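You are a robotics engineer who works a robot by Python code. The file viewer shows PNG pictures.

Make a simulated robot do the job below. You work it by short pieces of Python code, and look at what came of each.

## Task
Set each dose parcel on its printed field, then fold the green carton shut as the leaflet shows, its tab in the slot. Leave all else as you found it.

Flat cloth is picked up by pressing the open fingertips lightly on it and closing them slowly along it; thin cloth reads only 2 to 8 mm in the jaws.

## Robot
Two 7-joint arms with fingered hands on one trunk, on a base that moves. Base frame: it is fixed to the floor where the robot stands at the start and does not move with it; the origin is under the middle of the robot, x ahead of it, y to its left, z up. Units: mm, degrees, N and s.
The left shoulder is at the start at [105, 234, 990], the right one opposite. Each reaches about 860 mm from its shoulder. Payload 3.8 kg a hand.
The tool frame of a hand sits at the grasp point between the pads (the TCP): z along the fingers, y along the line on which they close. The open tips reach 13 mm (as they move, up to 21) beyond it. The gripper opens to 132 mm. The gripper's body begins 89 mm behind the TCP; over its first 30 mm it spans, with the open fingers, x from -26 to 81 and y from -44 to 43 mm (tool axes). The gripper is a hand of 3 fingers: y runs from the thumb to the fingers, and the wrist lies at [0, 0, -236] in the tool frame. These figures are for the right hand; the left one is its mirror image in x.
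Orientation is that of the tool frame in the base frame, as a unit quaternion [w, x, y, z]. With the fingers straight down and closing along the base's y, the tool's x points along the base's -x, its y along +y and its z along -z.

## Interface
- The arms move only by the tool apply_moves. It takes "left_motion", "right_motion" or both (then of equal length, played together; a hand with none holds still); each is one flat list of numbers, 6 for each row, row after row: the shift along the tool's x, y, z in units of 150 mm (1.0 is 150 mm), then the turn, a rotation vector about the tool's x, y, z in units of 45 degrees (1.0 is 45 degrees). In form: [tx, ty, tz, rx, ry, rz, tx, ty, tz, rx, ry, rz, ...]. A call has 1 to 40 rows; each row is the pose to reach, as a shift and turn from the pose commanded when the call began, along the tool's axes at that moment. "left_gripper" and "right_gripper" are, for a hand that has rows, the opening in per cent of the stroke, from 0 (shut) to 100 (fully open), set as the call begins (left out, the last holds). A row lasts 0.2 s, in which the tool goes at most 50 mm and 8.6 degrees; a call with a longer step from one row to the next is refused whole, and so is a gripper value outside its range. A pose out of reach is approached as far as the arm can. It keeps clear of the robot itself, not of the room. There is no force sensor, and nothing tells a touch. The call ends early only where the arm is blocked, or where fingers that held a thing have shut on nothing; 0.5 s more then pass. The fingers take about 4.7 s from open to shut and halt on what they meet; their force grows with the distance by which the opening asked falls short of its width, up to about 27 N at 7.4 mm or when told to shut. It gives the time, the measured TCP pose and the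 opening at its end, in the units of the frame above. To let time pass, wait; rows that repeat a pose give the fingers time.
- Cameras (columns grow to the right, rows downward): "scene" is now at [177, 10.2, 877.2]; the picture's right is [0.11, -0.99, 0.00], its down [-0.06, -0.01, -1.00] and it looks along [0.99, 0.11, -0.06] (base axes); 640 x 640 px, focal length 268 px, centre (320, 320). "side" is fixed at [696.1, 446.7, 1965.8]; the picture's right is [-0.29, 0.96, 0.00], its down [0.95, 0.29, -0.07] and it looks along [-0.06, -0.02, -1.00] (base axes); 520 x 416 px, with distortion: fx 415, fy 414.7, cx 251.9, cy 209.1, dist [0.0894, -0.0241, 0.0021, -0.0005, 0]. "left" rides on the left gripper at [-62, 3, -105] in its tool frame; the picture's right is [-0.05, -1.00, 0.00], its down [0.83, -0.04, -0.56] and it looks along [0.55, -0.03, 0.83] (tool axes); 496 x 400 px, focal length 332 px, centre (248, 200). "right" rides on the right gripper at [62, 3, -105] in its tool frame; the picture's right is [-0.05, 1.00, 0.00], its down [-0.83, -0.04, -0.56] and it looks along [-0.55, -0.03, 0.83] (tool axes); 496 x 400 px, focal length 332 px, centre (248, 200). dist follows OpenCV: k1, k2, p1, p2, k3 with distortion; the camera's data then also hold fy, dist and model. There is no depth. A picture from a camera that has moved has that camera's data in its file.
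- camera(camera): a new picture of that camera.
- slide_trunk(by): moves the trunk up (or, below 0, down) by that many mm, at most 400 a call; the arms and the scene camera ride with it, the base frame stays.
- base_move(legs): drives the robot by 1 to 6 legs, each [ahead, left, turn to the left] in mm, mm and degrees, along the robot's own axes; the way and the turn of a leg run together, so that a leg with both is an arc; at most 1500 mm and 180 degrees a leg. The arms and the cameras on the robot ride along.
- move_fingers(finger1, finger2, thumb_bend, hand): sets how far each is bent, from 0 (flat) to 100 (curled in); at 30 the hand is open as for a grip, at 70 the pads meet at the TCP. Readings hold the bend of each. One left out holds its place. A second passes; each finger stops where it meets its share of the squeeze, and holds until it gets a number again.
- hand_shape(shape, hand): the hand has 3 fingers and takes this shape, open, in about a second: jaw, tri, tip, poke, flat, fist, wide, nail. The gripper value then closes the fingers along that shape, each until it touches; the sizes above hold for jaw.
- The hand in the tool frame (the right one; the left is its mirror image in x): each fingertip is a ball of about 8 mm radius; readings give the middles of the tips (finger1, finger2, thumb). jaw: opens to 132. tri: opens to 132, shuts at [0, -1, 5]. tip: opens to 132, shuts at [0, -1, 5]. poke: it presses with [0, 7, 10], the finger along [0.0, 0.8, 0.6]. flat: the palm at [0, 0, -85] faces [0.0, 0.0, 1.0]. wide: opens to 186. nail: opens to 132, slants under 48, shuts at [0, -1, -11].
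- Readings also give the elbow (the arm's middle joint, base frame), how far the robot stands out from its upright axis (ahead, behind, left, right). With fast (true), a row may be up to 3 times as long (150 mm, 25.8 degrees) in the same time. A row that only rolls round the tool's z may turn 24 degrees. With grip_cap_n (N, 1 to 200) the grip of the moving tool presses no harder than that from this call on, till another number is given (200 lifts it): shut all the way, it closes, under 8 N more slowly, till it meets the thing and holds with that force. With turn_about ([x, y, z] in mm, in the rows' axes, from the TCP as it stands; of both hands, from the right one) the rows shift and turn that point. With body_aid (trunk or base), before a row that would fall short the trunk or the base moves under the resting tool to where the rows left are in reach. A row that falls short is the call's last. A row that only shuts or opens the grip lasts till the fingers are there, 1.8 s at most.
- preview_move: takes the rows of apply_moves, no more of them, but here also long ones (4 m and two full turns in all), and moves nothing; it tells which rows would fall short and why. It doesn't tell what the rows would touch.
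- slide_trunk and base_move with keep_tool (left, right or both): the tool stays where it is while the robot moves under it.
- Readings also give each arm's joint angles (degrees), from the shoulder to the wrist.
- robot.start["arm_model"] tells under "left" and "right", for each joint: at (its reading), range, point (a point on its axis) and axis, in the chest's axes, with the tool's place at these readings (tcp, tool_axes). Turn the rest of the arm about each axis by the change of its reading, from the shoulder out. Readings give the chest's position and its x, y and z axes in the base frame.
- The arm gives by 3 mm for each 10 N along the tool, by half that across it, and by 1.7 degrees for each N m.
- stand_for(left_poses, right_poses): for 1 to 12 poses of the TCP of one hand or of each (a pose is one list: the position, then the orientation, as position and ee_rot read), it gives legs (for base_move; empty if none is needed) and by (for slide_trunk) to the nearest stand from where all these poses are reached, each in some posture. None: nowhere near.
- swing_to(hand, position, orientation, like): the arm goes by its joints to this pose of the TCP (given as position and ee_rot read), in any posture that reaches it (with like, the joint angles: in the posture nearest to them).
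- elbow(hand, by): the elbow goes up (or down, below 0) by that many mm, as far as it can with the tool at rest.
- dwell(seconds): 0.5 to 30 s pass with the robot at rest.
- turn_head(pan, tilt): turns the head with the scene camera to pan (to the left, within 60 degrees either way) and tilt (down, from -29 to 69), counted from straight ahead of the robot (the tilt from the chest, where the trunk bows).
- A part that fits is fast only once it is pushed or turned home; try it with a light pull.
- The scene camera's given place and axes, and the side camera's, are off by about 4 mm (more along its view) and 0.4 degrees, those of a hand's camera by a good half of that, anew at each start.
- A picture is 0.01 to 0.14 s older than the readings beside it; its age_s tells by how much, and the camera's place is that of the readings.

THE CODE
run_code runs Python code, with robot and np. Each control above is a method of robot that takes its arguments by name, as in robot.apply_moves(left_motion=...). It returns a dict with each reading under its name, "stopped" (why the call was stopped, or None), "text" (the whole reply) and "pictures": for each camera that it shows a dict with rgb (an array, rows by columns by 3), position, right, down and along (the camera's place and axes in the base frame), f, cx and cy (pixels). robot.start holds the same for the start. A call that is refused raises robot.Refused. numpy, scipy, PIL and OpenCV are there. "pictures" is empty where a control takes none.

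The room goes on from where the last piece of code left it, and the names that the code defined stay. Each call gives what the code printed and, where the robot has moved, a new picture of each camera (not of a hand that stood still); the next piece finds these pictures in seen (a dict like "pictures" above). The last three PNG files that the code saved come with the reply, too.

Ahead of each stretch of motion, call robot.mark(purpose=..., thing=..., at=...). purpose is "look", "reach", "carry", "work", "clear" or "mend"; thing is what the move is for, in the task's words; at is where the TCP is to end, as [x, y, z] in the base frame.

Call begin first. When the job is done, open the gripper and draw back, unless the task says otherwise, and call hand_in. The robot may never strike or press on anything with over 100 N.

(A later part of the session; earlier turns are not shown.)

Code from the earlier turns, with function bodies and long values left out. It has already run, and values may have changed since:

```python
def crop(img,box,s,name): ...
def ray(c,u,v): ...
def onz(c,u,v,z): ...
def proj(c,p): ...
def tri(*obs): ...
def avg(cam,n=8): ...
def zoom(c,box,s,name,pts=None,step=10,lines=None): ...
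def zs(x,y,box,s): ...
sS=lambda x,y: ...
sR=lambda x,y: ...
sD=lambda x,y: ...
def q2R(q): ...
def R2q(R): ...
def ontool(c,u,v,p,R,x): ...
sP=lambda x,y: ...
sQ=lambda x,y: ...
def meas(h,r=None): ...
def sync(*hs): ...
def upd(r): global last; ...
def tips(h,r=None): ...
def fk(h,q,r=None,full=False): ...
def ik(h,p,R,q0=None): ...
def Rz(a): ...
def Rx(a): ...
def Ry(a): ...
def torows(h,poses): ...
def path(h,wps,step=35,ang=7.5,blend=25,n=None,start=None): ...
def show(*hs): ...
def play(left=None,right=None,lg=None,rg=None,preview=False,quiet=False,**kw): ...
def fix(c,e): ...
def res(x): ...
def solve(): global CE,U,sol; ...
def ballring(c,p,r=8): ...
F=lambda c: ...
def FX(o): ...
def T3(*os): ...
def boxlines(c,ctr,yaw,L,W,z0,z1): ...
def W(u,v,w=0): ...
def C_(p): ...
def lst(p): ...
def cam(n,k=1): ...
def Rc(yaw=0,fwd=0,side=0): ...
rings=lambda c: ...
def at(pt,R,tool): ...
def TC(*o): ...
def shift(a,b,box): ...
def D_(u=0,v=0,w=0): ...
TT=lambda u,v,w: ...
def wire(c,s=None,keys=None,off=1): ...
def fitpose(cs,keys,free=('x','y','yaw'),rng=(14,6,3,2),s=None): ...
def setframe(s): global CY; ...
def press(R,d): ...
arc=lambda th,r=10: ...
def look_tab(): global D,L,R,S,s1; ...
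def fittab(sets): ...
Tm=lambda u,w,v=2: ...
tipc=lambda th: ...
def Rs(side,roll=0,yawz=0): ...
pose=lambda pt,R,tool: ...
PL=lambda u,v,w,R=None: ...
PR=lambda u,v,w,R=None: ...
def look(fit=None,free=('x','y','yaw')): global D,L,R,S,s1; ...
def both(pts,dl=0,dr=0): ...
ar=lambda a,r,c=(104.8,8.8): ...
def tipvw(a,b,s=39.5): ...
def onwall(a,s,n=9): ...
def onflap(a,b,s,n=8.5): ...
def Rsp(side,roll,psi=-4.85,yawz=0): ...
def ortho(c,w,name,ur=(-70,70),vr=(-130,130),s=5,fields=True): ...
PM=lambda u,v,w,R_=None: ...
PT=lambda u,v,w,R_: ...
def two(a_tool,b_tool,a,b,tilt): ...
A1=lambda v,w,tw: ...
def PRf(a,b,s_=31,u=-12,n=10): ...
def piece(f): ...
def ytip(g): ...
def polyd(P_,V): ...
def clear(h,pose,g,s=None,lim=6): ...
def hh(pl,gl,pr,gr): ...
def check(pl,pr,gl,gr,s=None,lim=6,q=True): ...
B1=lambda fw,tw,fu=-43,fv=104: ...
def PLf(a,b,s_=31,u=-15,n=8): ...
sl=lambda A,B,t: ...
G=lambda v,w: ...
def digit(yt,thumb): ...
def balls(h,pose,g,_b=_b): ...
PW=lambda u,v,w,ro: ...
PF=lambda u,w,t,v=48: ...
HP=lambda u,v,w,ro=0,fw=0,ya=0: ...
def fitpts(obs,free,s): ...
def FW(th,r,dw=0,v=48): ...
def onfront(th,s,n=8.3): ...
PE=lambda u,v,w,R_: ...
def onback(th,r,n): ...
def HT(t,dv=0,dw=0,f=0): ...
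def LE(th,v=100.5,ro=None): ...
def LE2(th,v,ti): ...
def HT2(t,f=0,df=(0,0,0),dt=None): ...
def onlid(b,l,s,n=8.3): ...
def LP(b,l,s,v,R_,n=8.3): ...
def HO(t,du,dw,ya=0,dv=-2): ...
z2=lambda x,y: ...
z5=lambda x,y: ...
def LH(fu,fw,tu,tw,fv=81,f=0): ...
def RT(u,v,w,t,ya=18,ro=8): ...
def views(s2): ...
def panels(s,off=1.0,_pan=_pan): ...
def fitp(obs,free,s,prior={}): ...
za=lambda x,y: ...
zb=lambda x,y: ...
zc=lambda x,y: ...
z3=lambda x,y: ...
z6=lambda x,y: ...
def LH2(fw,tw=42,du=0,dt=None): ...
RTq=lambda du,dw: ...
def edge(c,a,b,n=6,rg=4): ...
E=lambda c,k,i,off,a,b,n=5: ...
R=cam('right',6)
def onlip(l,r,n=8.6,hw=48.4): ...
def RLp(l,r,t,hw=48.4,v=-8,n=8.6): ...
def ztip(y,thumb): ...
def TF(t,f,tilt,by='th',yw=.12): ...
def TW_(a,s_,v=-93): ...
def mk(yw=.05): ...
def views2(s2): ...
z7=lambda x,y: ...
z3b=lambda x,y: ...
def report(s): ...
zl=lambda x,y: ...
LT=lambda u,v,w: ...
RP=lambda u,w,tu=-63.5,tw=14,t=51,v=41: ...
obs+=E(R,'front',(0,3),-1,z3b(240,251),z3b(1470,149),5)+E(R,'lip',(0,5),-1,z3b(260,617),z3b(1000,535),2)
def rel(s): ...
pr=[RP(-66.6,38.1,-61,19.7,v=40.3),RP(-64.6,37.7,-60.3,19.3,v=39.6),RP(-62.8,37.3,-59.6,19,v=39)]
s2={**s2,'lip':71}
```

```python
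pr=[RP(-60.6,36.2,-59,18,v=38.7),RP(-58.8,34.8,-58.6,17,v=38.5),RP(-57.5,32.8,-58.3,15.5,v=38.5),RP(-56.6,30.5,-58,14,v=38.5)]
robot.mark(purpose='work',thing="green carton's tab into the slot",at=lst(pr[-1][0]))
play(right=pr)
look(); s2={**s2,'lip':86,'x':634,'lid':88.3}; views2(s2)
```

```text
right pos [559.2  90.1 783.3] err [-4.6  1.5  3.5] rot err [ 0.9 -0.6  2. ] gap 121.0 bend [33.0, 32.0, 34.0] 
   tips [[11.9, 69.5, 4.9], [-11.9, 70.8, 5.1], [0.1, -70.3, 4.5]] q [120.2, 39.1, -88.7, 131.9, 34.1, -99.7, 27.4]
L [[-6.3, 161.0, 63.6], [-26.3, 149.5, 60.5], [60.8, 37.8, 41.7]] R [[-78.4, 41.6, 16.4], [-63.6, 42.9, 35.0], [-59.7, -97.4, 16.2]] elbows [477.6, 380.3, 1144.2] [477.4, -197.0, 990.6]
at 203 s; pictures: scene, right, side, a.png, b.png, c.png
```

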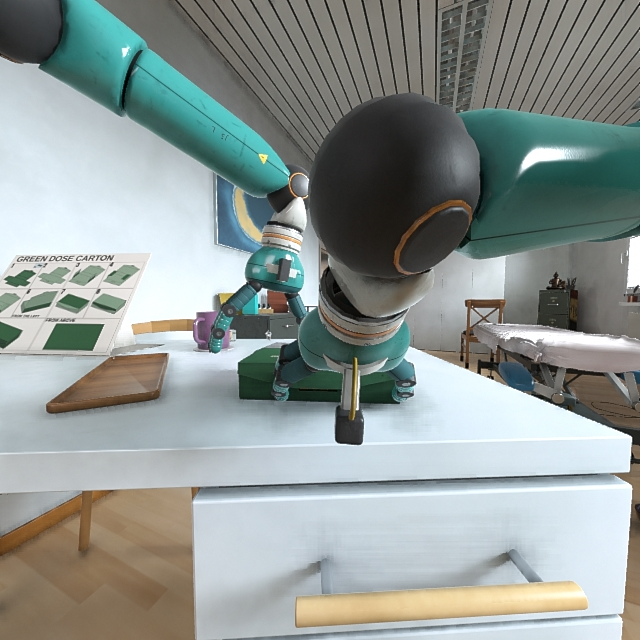

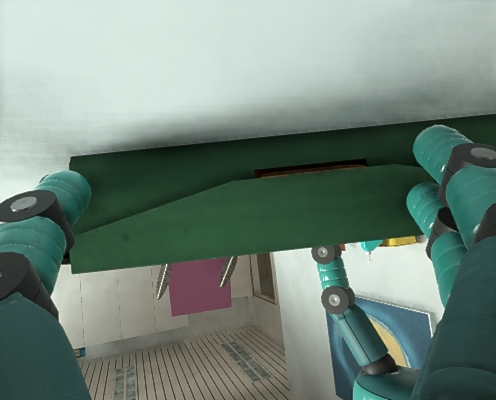

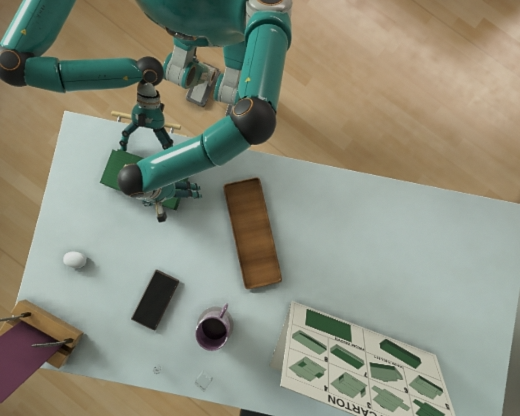

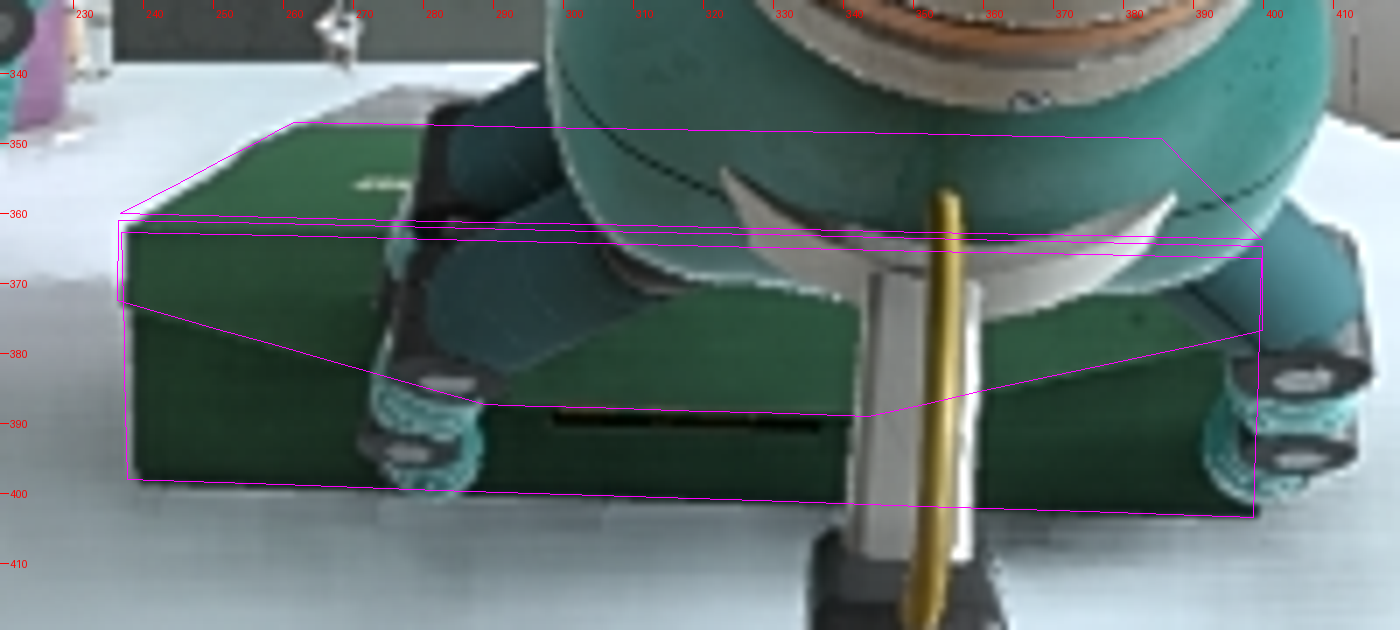

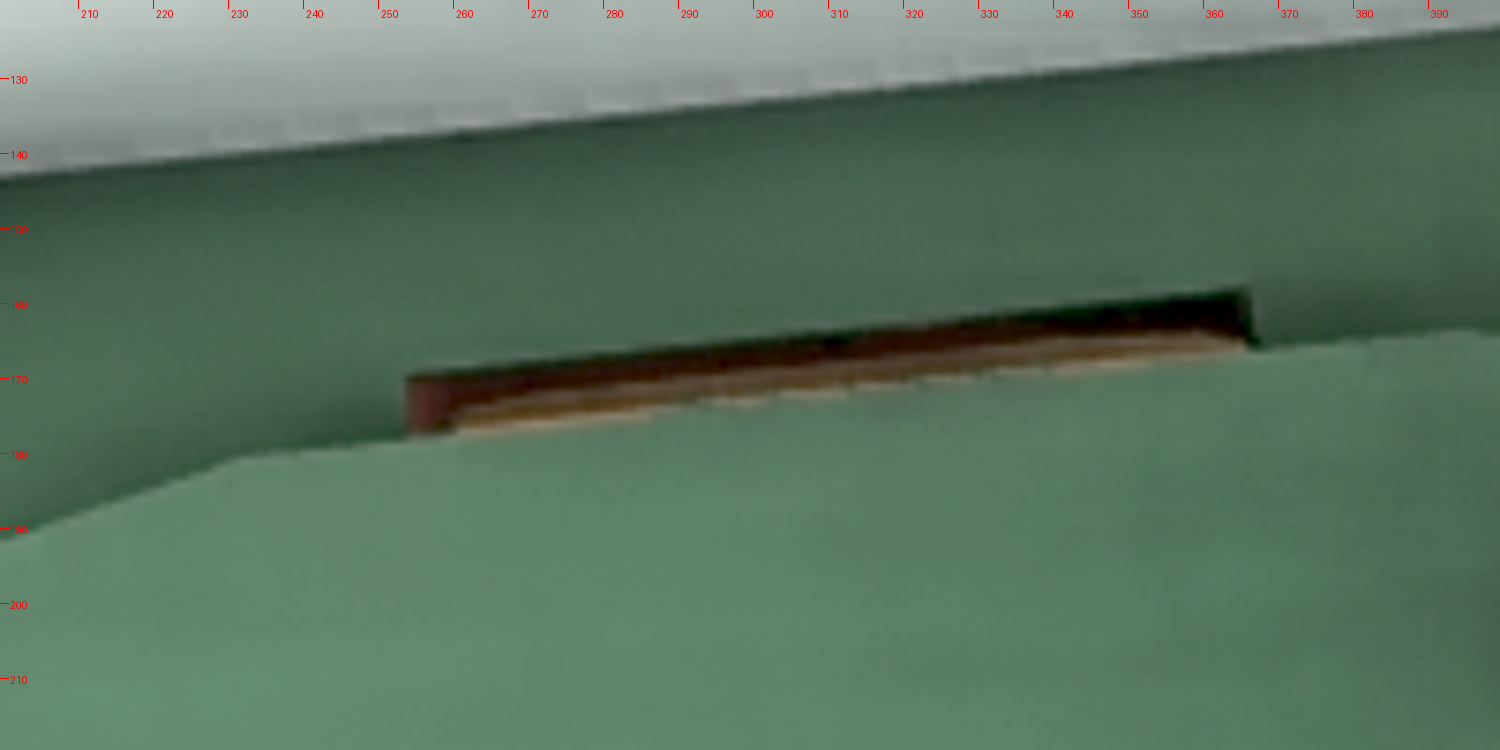

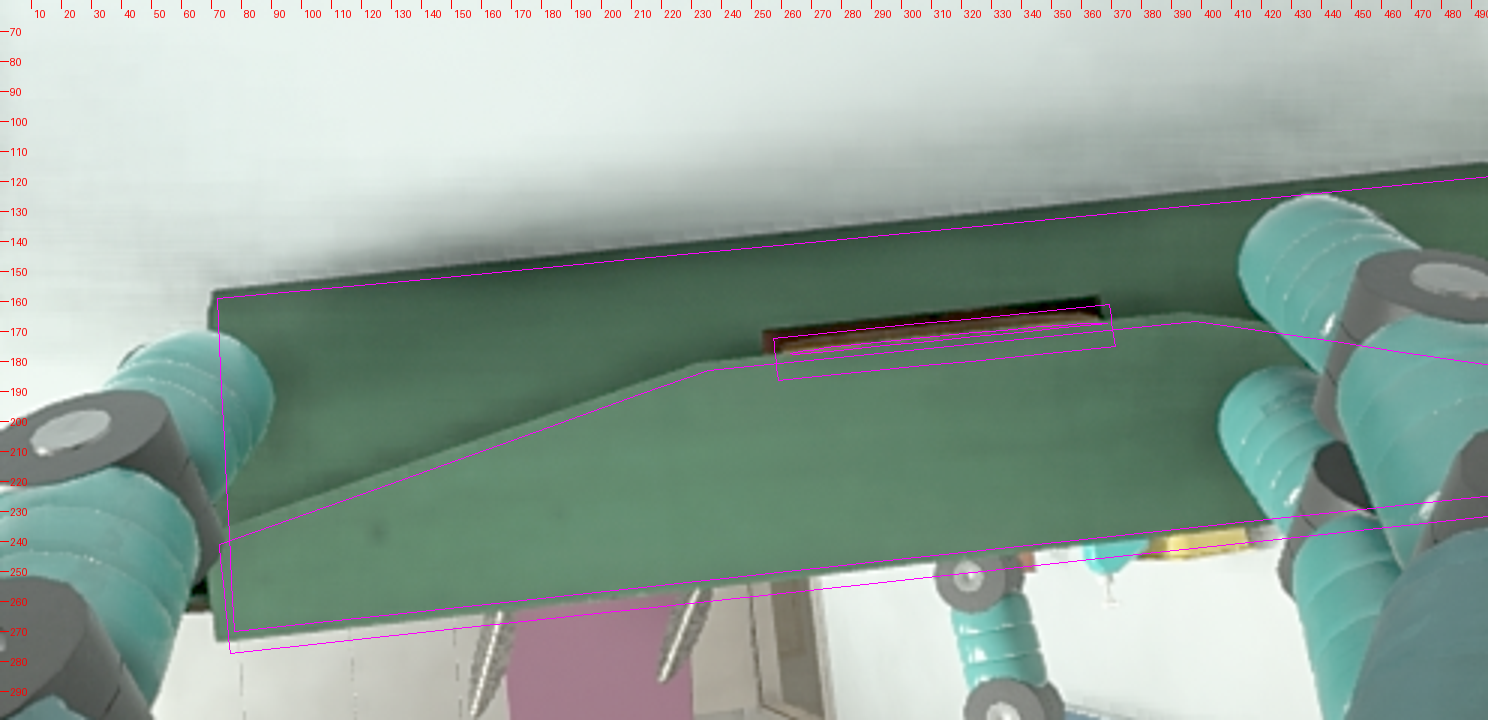

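```python
obs=[(R,'front',0,-1,z3b(213,291)),(R,'front_slot',0,-1,z7(403,374)),(R,'front_slot',3,-1,z7(1247,286)),(R,'tab',4,-1,z7(1200,332)),(R,'lip',2,-1,z7(238,457)),(R,'lip',3,-1,z7(1462,329)),(R,'lip',0,-1,z3b(215,641))]
obs+=E(R,'front',(0,3),-1,z3b(250,287),z3b(1470,163),5)+E(R,'lip',(0,5),-1,z3b(270,635),z3b(820,572),2)
s2=fitp(obs,('x','y','z','yaw','front','back','lid','lip','tab','rol'),{**s2,'lip':84,'rol':.01},prior={'back':(91,2),'front':(89,1.5),'tab':(84,2)}); report(s2); rel(s2)
views(s2); R_in=R
```

```text
{'x': (633.5, 0.9), 'y': (118.2, 0.5), 'z': (758.9, 0.5), 'yaw': (-1.0, 0.6), 'front': (89.2, 1.5), 'back': (93.0, 1.3), 'lid': (86.7, 1.3), 'lip': (88.6, 2.4), 'tab': (83.3, 2.0), 'rol': (-0.2, 0.2)} 
 [-0.6, -0.2, -0.2, -0.6, -0.0, -0.3, -0.2, 0.7, -0.3, -0.9, 0.2, -0.5, 0.9, 0.2, -0.2, -0.2, -0.2, -0.3, -0.3, 0.2, -0.7, 1.0, 0.1, -0.3]
hinge [-56.5  49.9] tab root [-57.4  18.7] tip [-44.6  16.8] slot [[-52.5, 14.4], [-52.6, 20.5]] wall top [-52.9  47.2]
[[-79.8, 40.6, 16.9], [-64.9, 41.1, 35.5], [-67.8, -99.2, 16.7], [-1.9, 156.3, 64.1], [-22.5, 145.8, 61.0], [59.1, 30.0, 42.1]] lip abs 88.3 r 14.7 n 8.0
at 203 s; pictures: a.png, b.png, c.png
```

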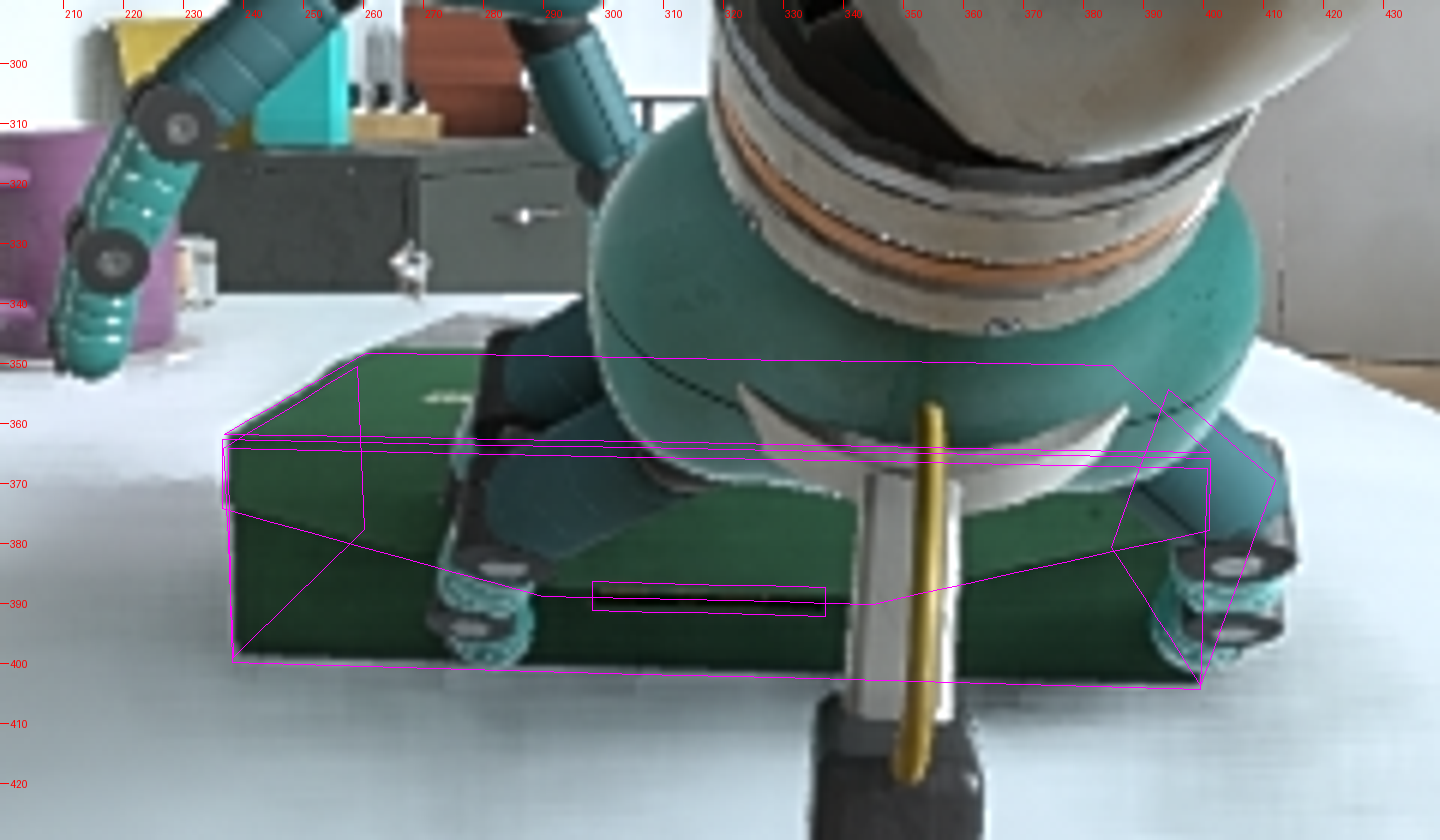

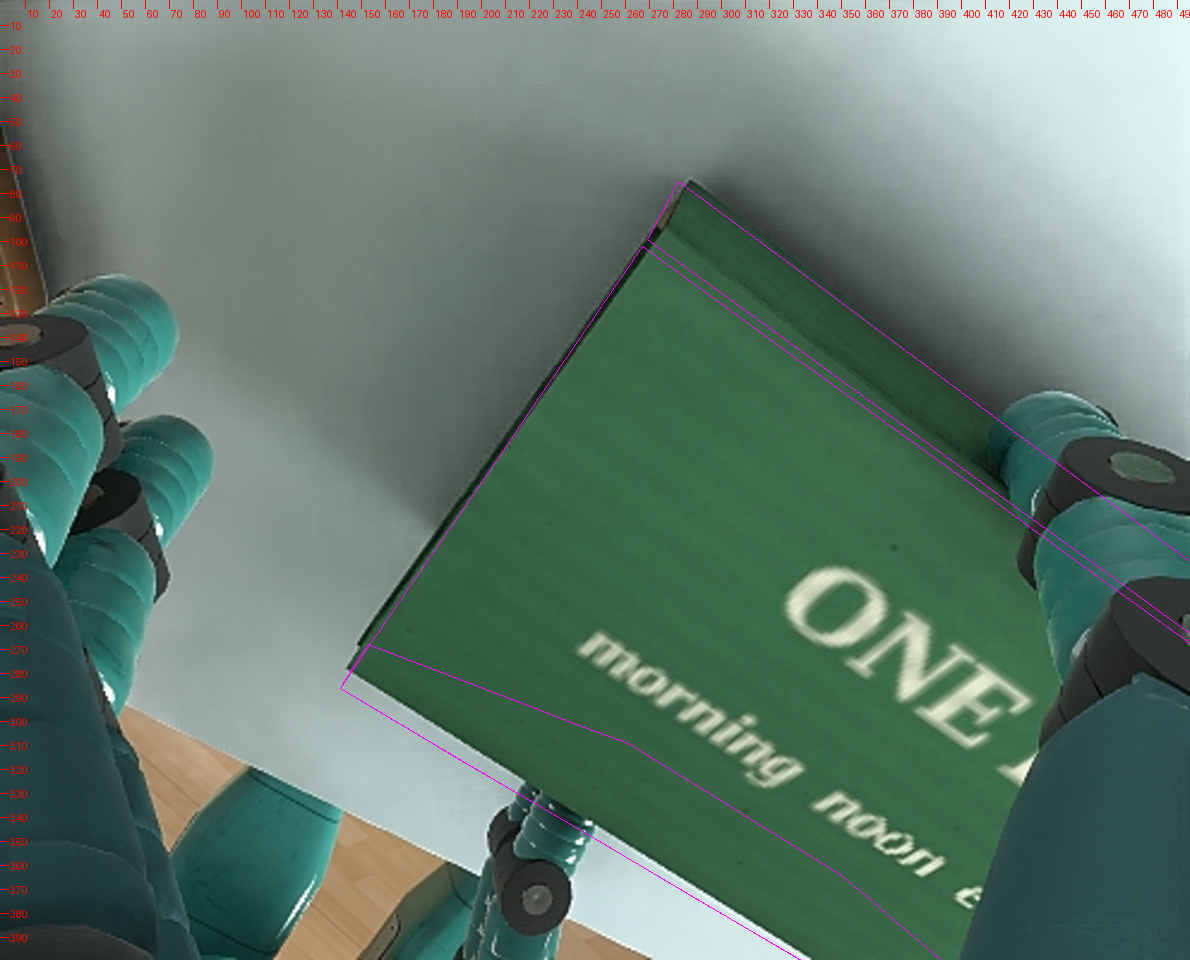

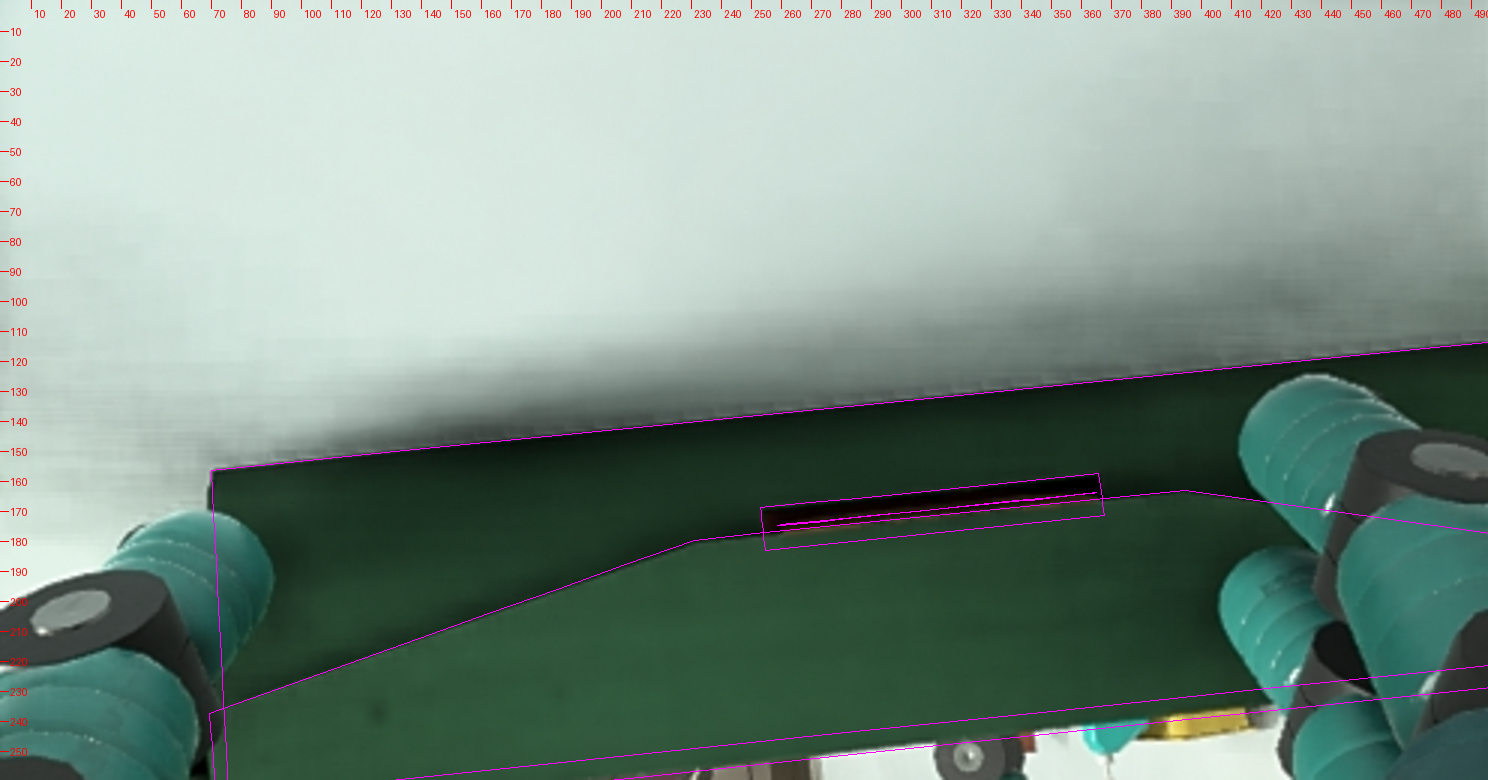

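```python
pr=[RP(-56.2,28.5,-57,13.3,50.3,v=38.5),RP(-55.6,26.6,-56,12.6,49.6,v=38.5),RP(-54.6,25.2,-55,12,49,v=38.5)]
robot.mark(purpose='work',thing="green carton's tab into the slot",at=lst(pr[-1][0]))
play(right=pr)
look(); views2(s2)
```

```text
right pos [562.6  89.7 778. ] err [-3.7  1.6  1.6] rot err [ 0.8 -0.3  2.2] gap 120.5 bend [33.0, 34.0, 34.0] 
   tips [[11.9, 69.5, 4.9], [-11.7, 67.9, 5.1], [0.1, -70.3, 4.5]] q [120.3, 39.5, -88.1, 130.7, 36.6, -97.8, 24.8]
L [[-6.3, 160.8, 64.0], [-26.3, 149.2, 60.9], [61.3, 37.9, 42.1]] R [[-76.4, 41.0, 9.6], [-60.8, 40.2, 27.3], [-55.4, -97.6, 12.5]] elbows [476.1, 380.8, 1145.4] [475.0, -201.1, 991.0]
at 204 s; pictures: scene, right, side, a.png, b.png, c.png
```

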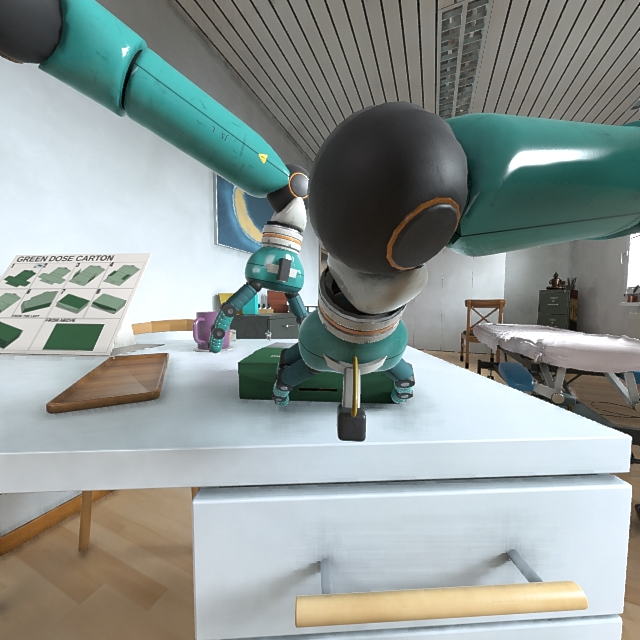

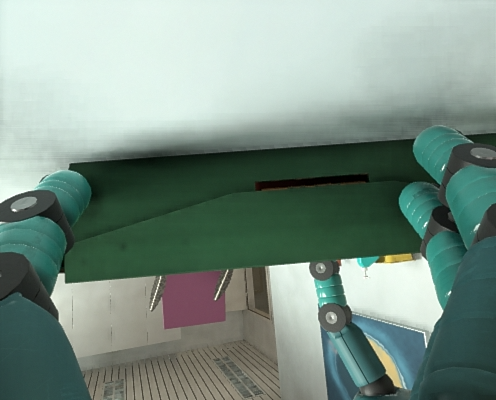

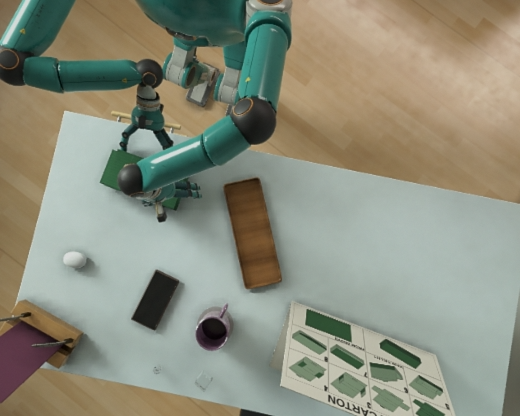

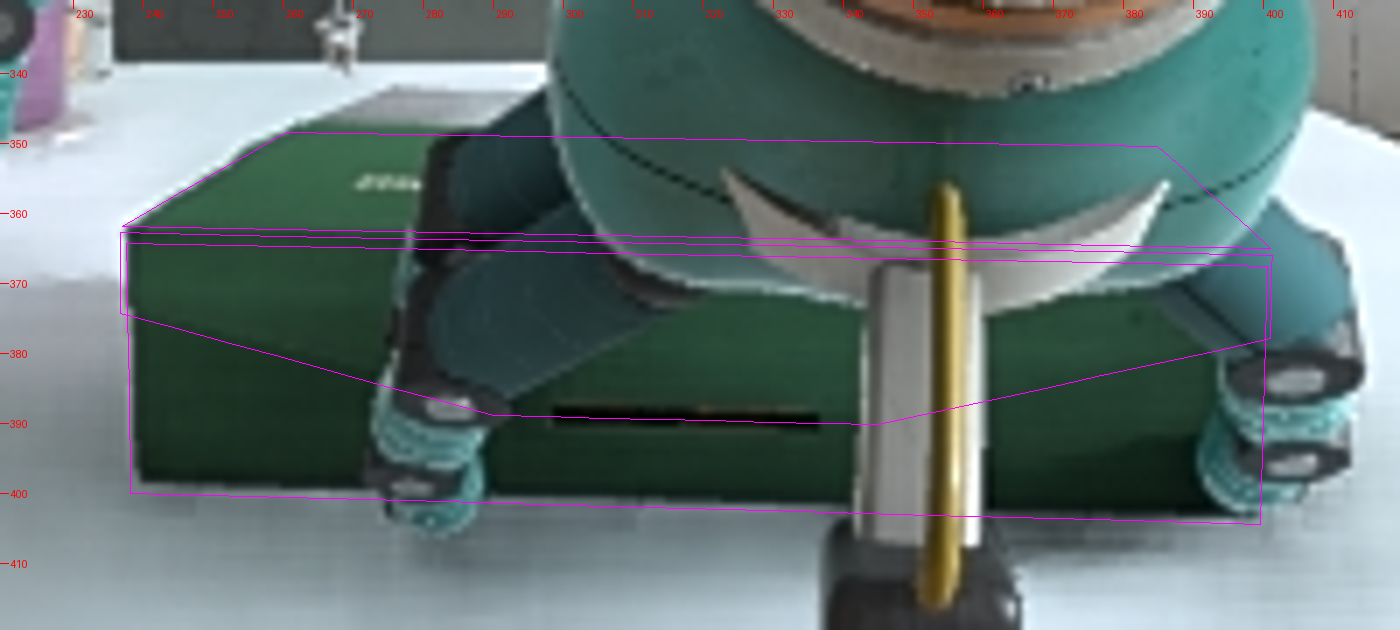

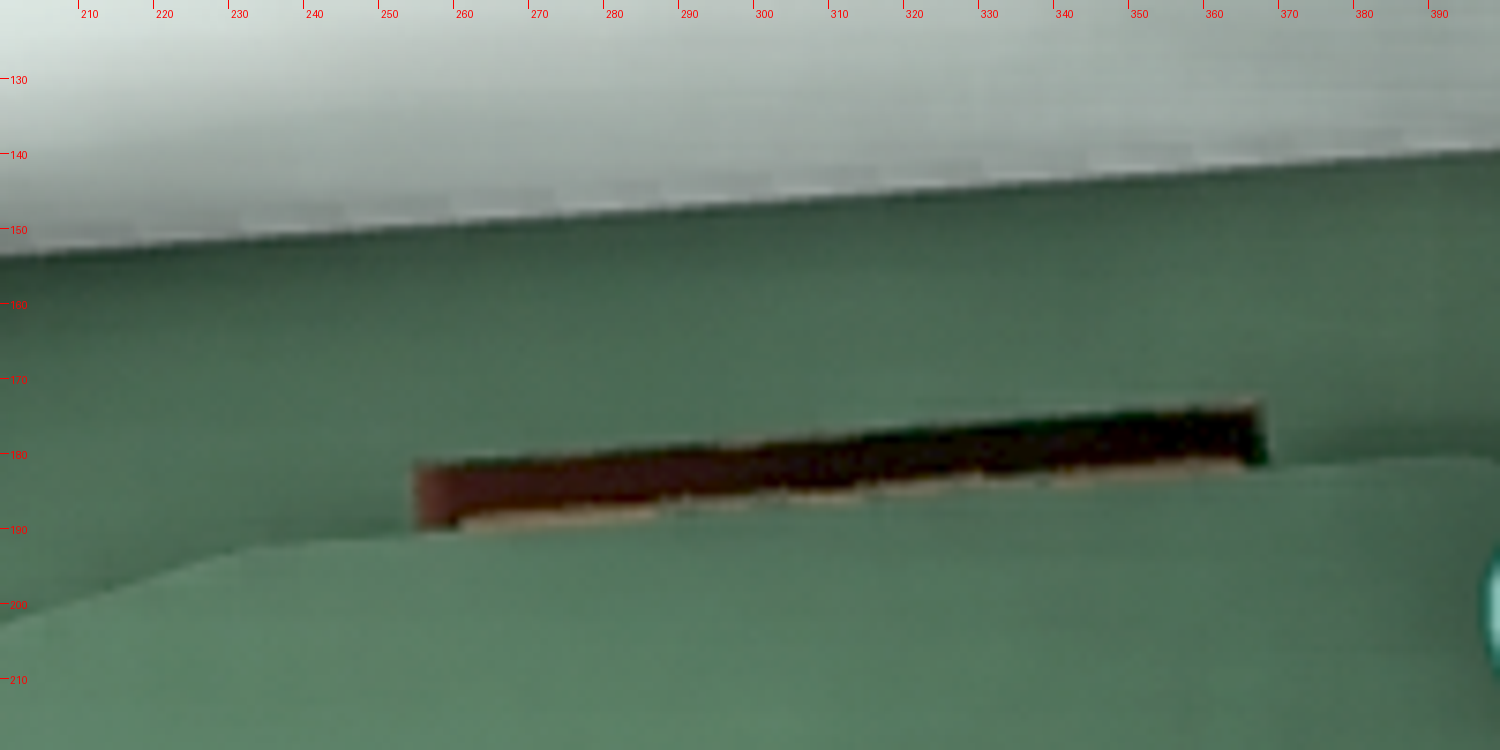

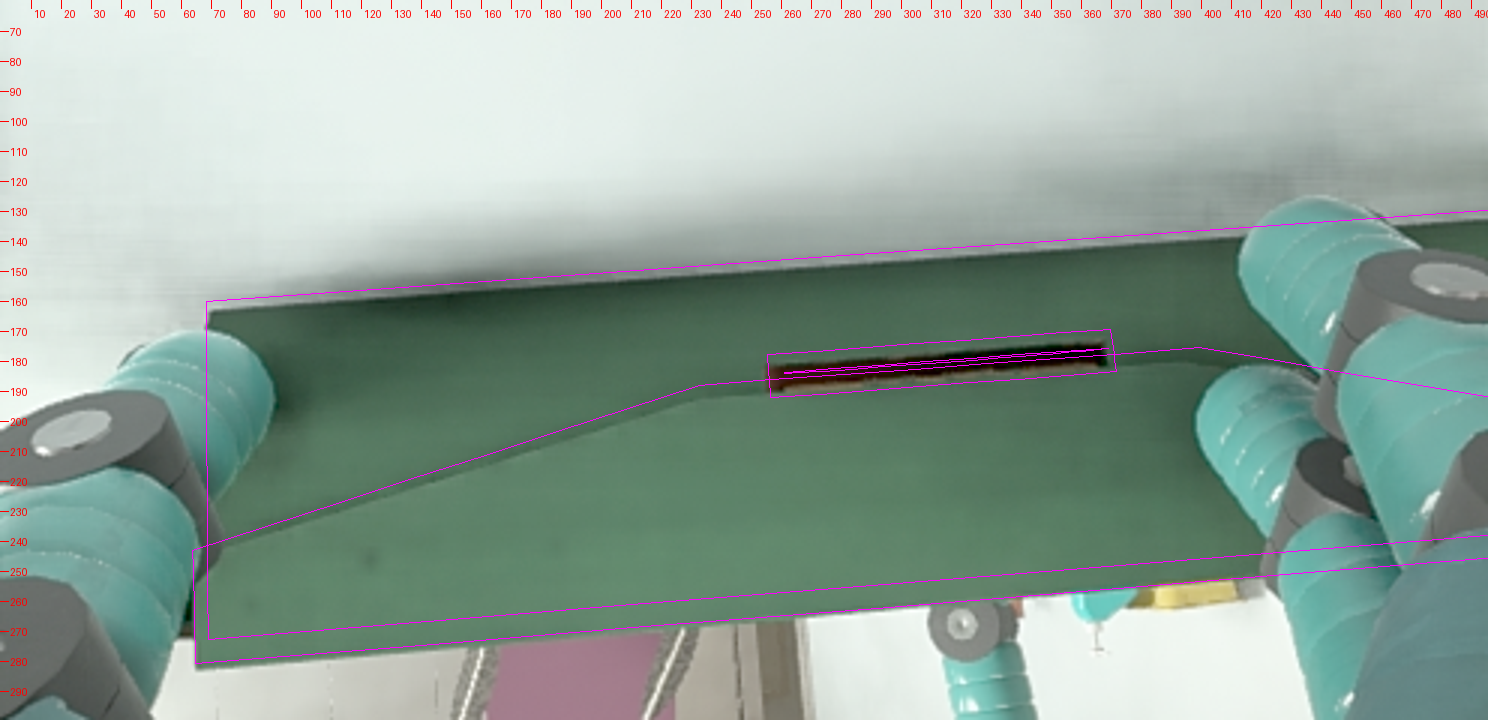

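```python
R_home=R
pr=[RP(-58,26.3,-56.5,12.3,49,v=38.5),RP(-62,27.3,-59,13,49,v=38.5),RP(-65.5,28,-61.5,13.5,49,v=38.5),RP(-68,28.3,-63.5,14,49,v=38.5)]
robot.mark(purpose='clear',thing="green carton's lip",at=lst(pr[-1][0]))
play(right=pr)
look(); views2(s2)
```

```text
right pos [555.4  89.5 780.6] err [0.1 0.8 1.7] rot err [-0.2 -0.1  0.7] gap 119.1 bend [33.0, 37.0, 34.0] 
   tips [[11.9, 69.5, 4.9], [-11.1, 62.4, 7.3], [0.1, -70.3, 4.5]] q [120.4, 39.5, -88.1, 132.2, 36.7, -99.1, 25.1]
L [[-7.1, 163.1, 63.0], [-27.2, 151.7, 60.0], [57.2, 43.0, 40.1]] R [[-84.2, 40.2, 11.6], [-66.7, 34.4, 27.2], [-61.9, -98.3, 15.7]] elbows [474.5, 384.9, 1140.3] [474.0, -198.6, 992.0]
at 205 s; pictures: scene, right, side, a.png, b.png, c.png
```

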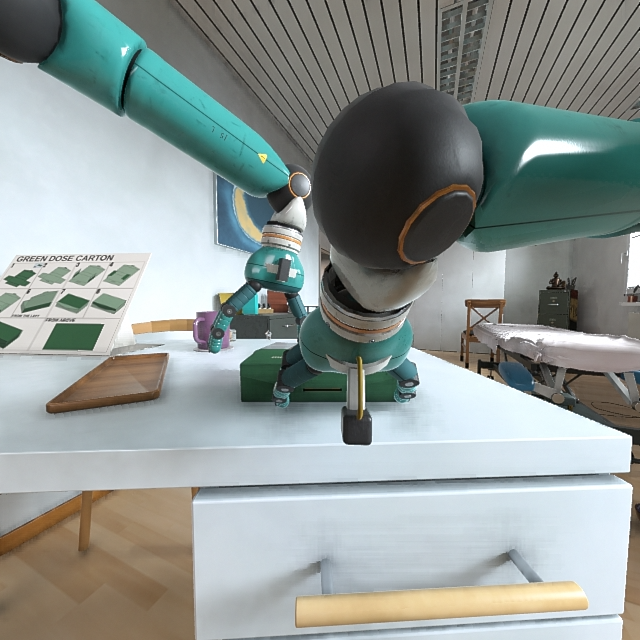

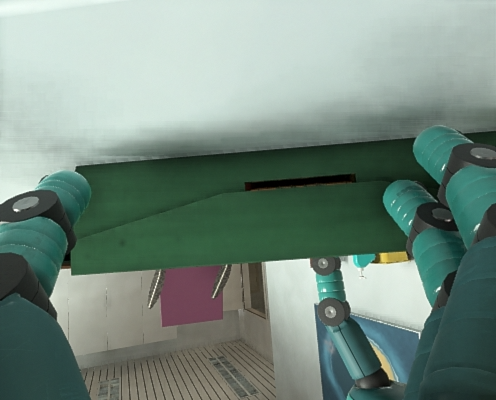

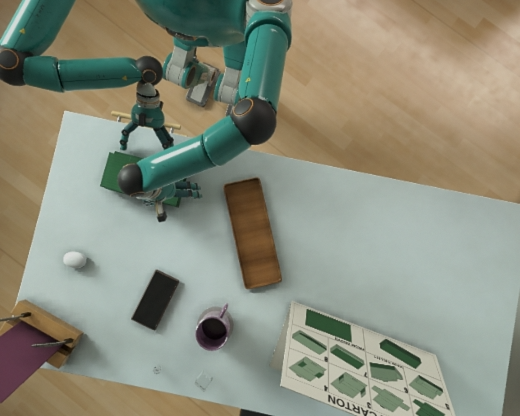

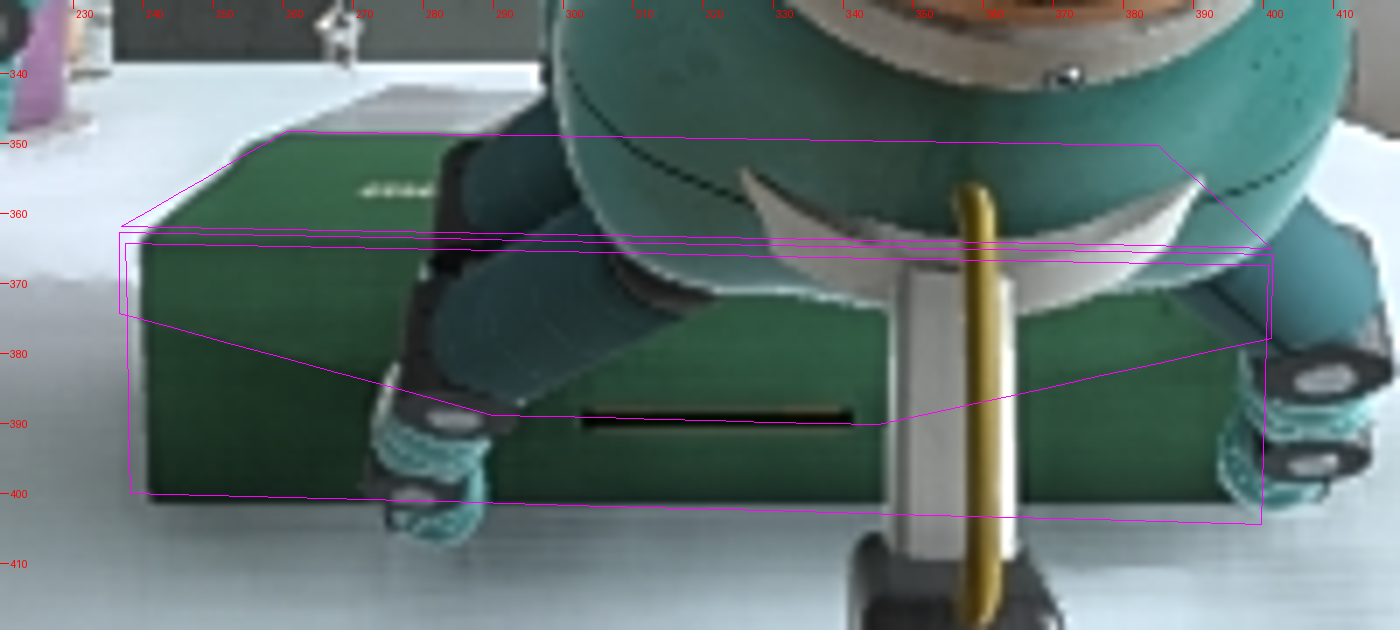

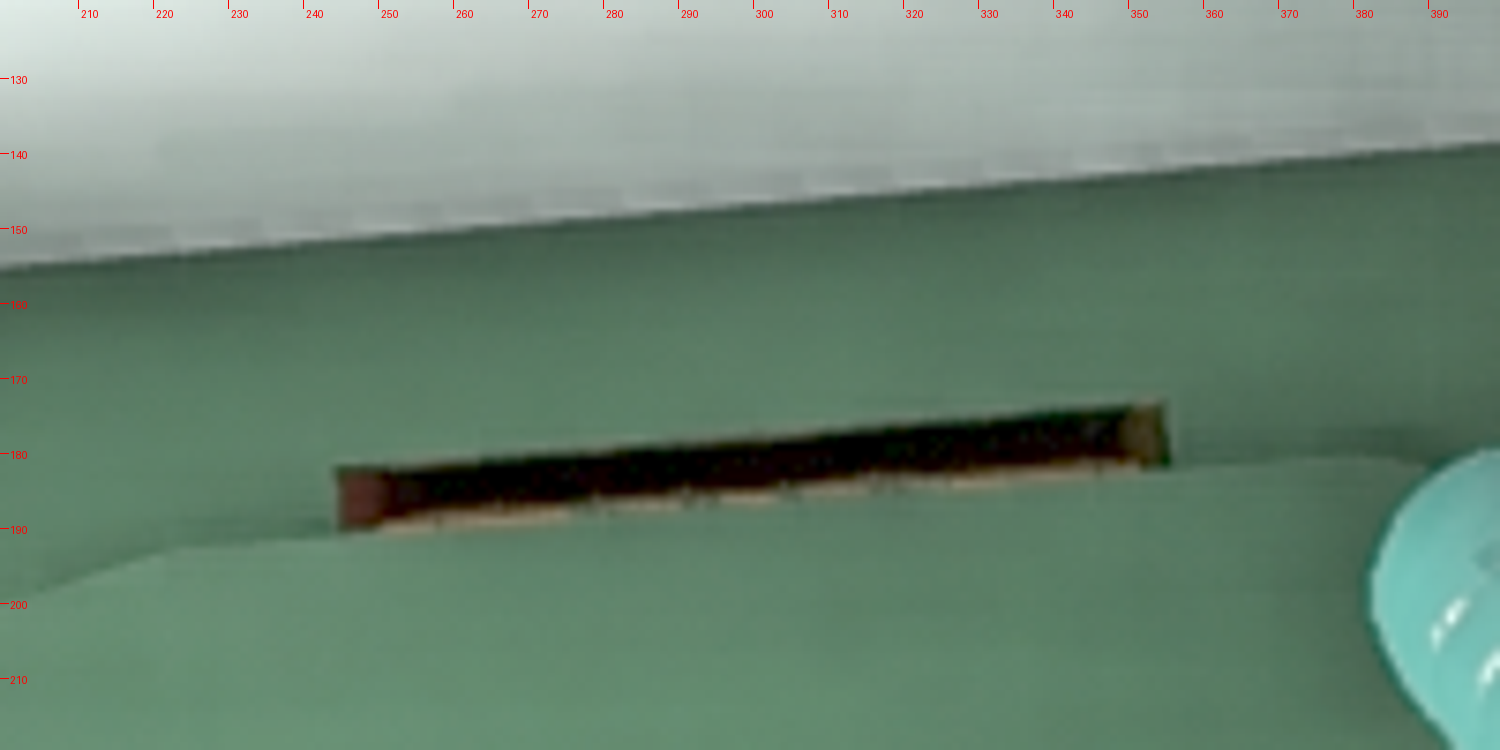

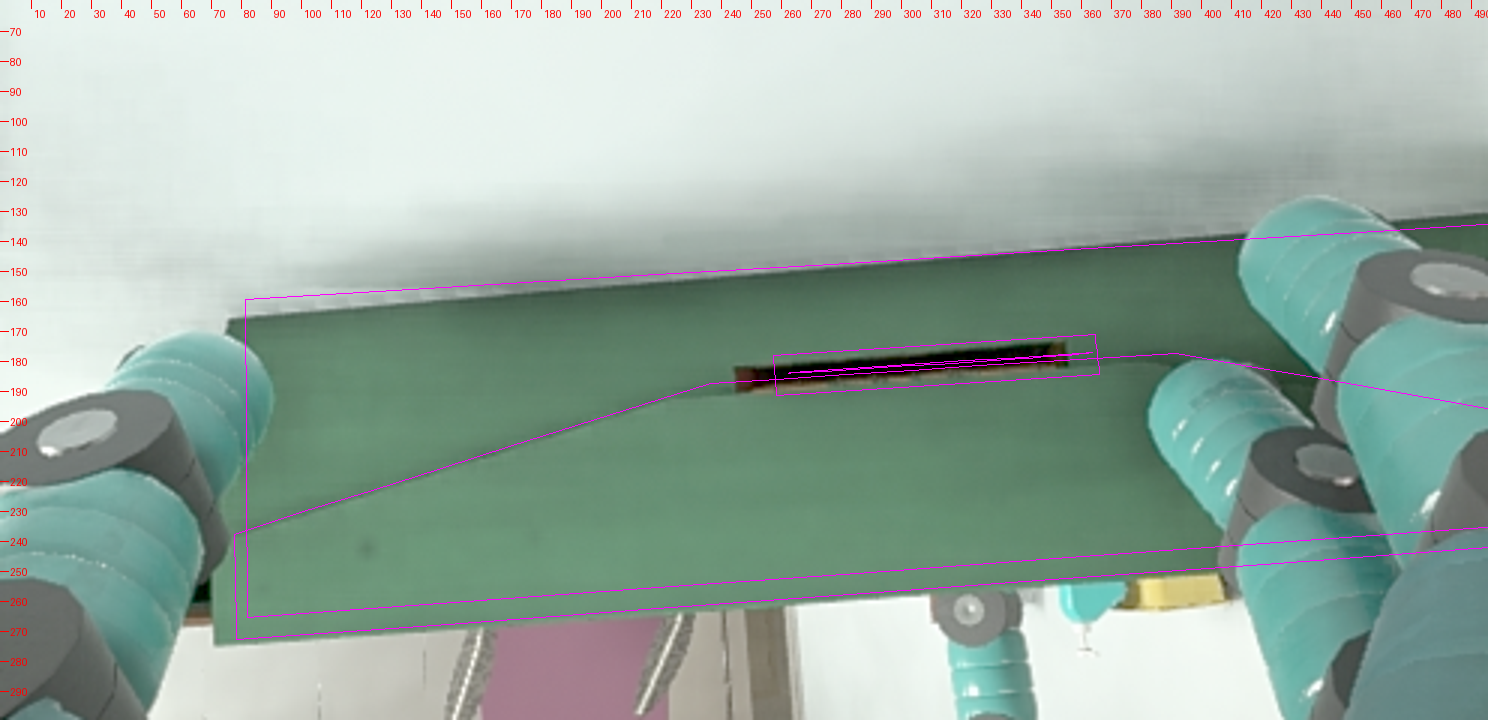

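```python
pr=[RP(-70.5,28.6,-65.5,14.3,49,v=39.5),RP(-73,29,-67.5,14.6,49,v=40),RP(-75,29.3,-69,15,49,v=40)]
robot.mark(purpose='clear',thing="green carton's lip",at=lst(pr[-1][0]))
play(right=pr)
look(); views2(s2)
```

```text
right pos [550.8  89.6 780.9] err [ 1.6 -1.   1. ] rot err [0.1 0.3 0. ] gap 119.7 bend [33.0, 34.0, 34.0] 
   tips [[11.9, 69.5, 4.9], [-11.9, 68.3, 5.1], [0.1, -70.3, 4.5]] q [120.3, 39.1, -87.7, 132.7, 37.2, -99.7, 25.7]
L [[-8.7, 160.5, 61.5], [-28.9, 149.3, 58.5], [55.8, 36.6, 37.9]] R [[-88.8, 40.0, 12.3], [-72.9, 39.8, 30.0], [-66.7, -98.5, 15.6]] elbows [476.2, 379.5, 1141.1] [480.5, -195.1, 991.2]
at 206 s; pictures: scene, right, side, a.png, b.png, c.png
```

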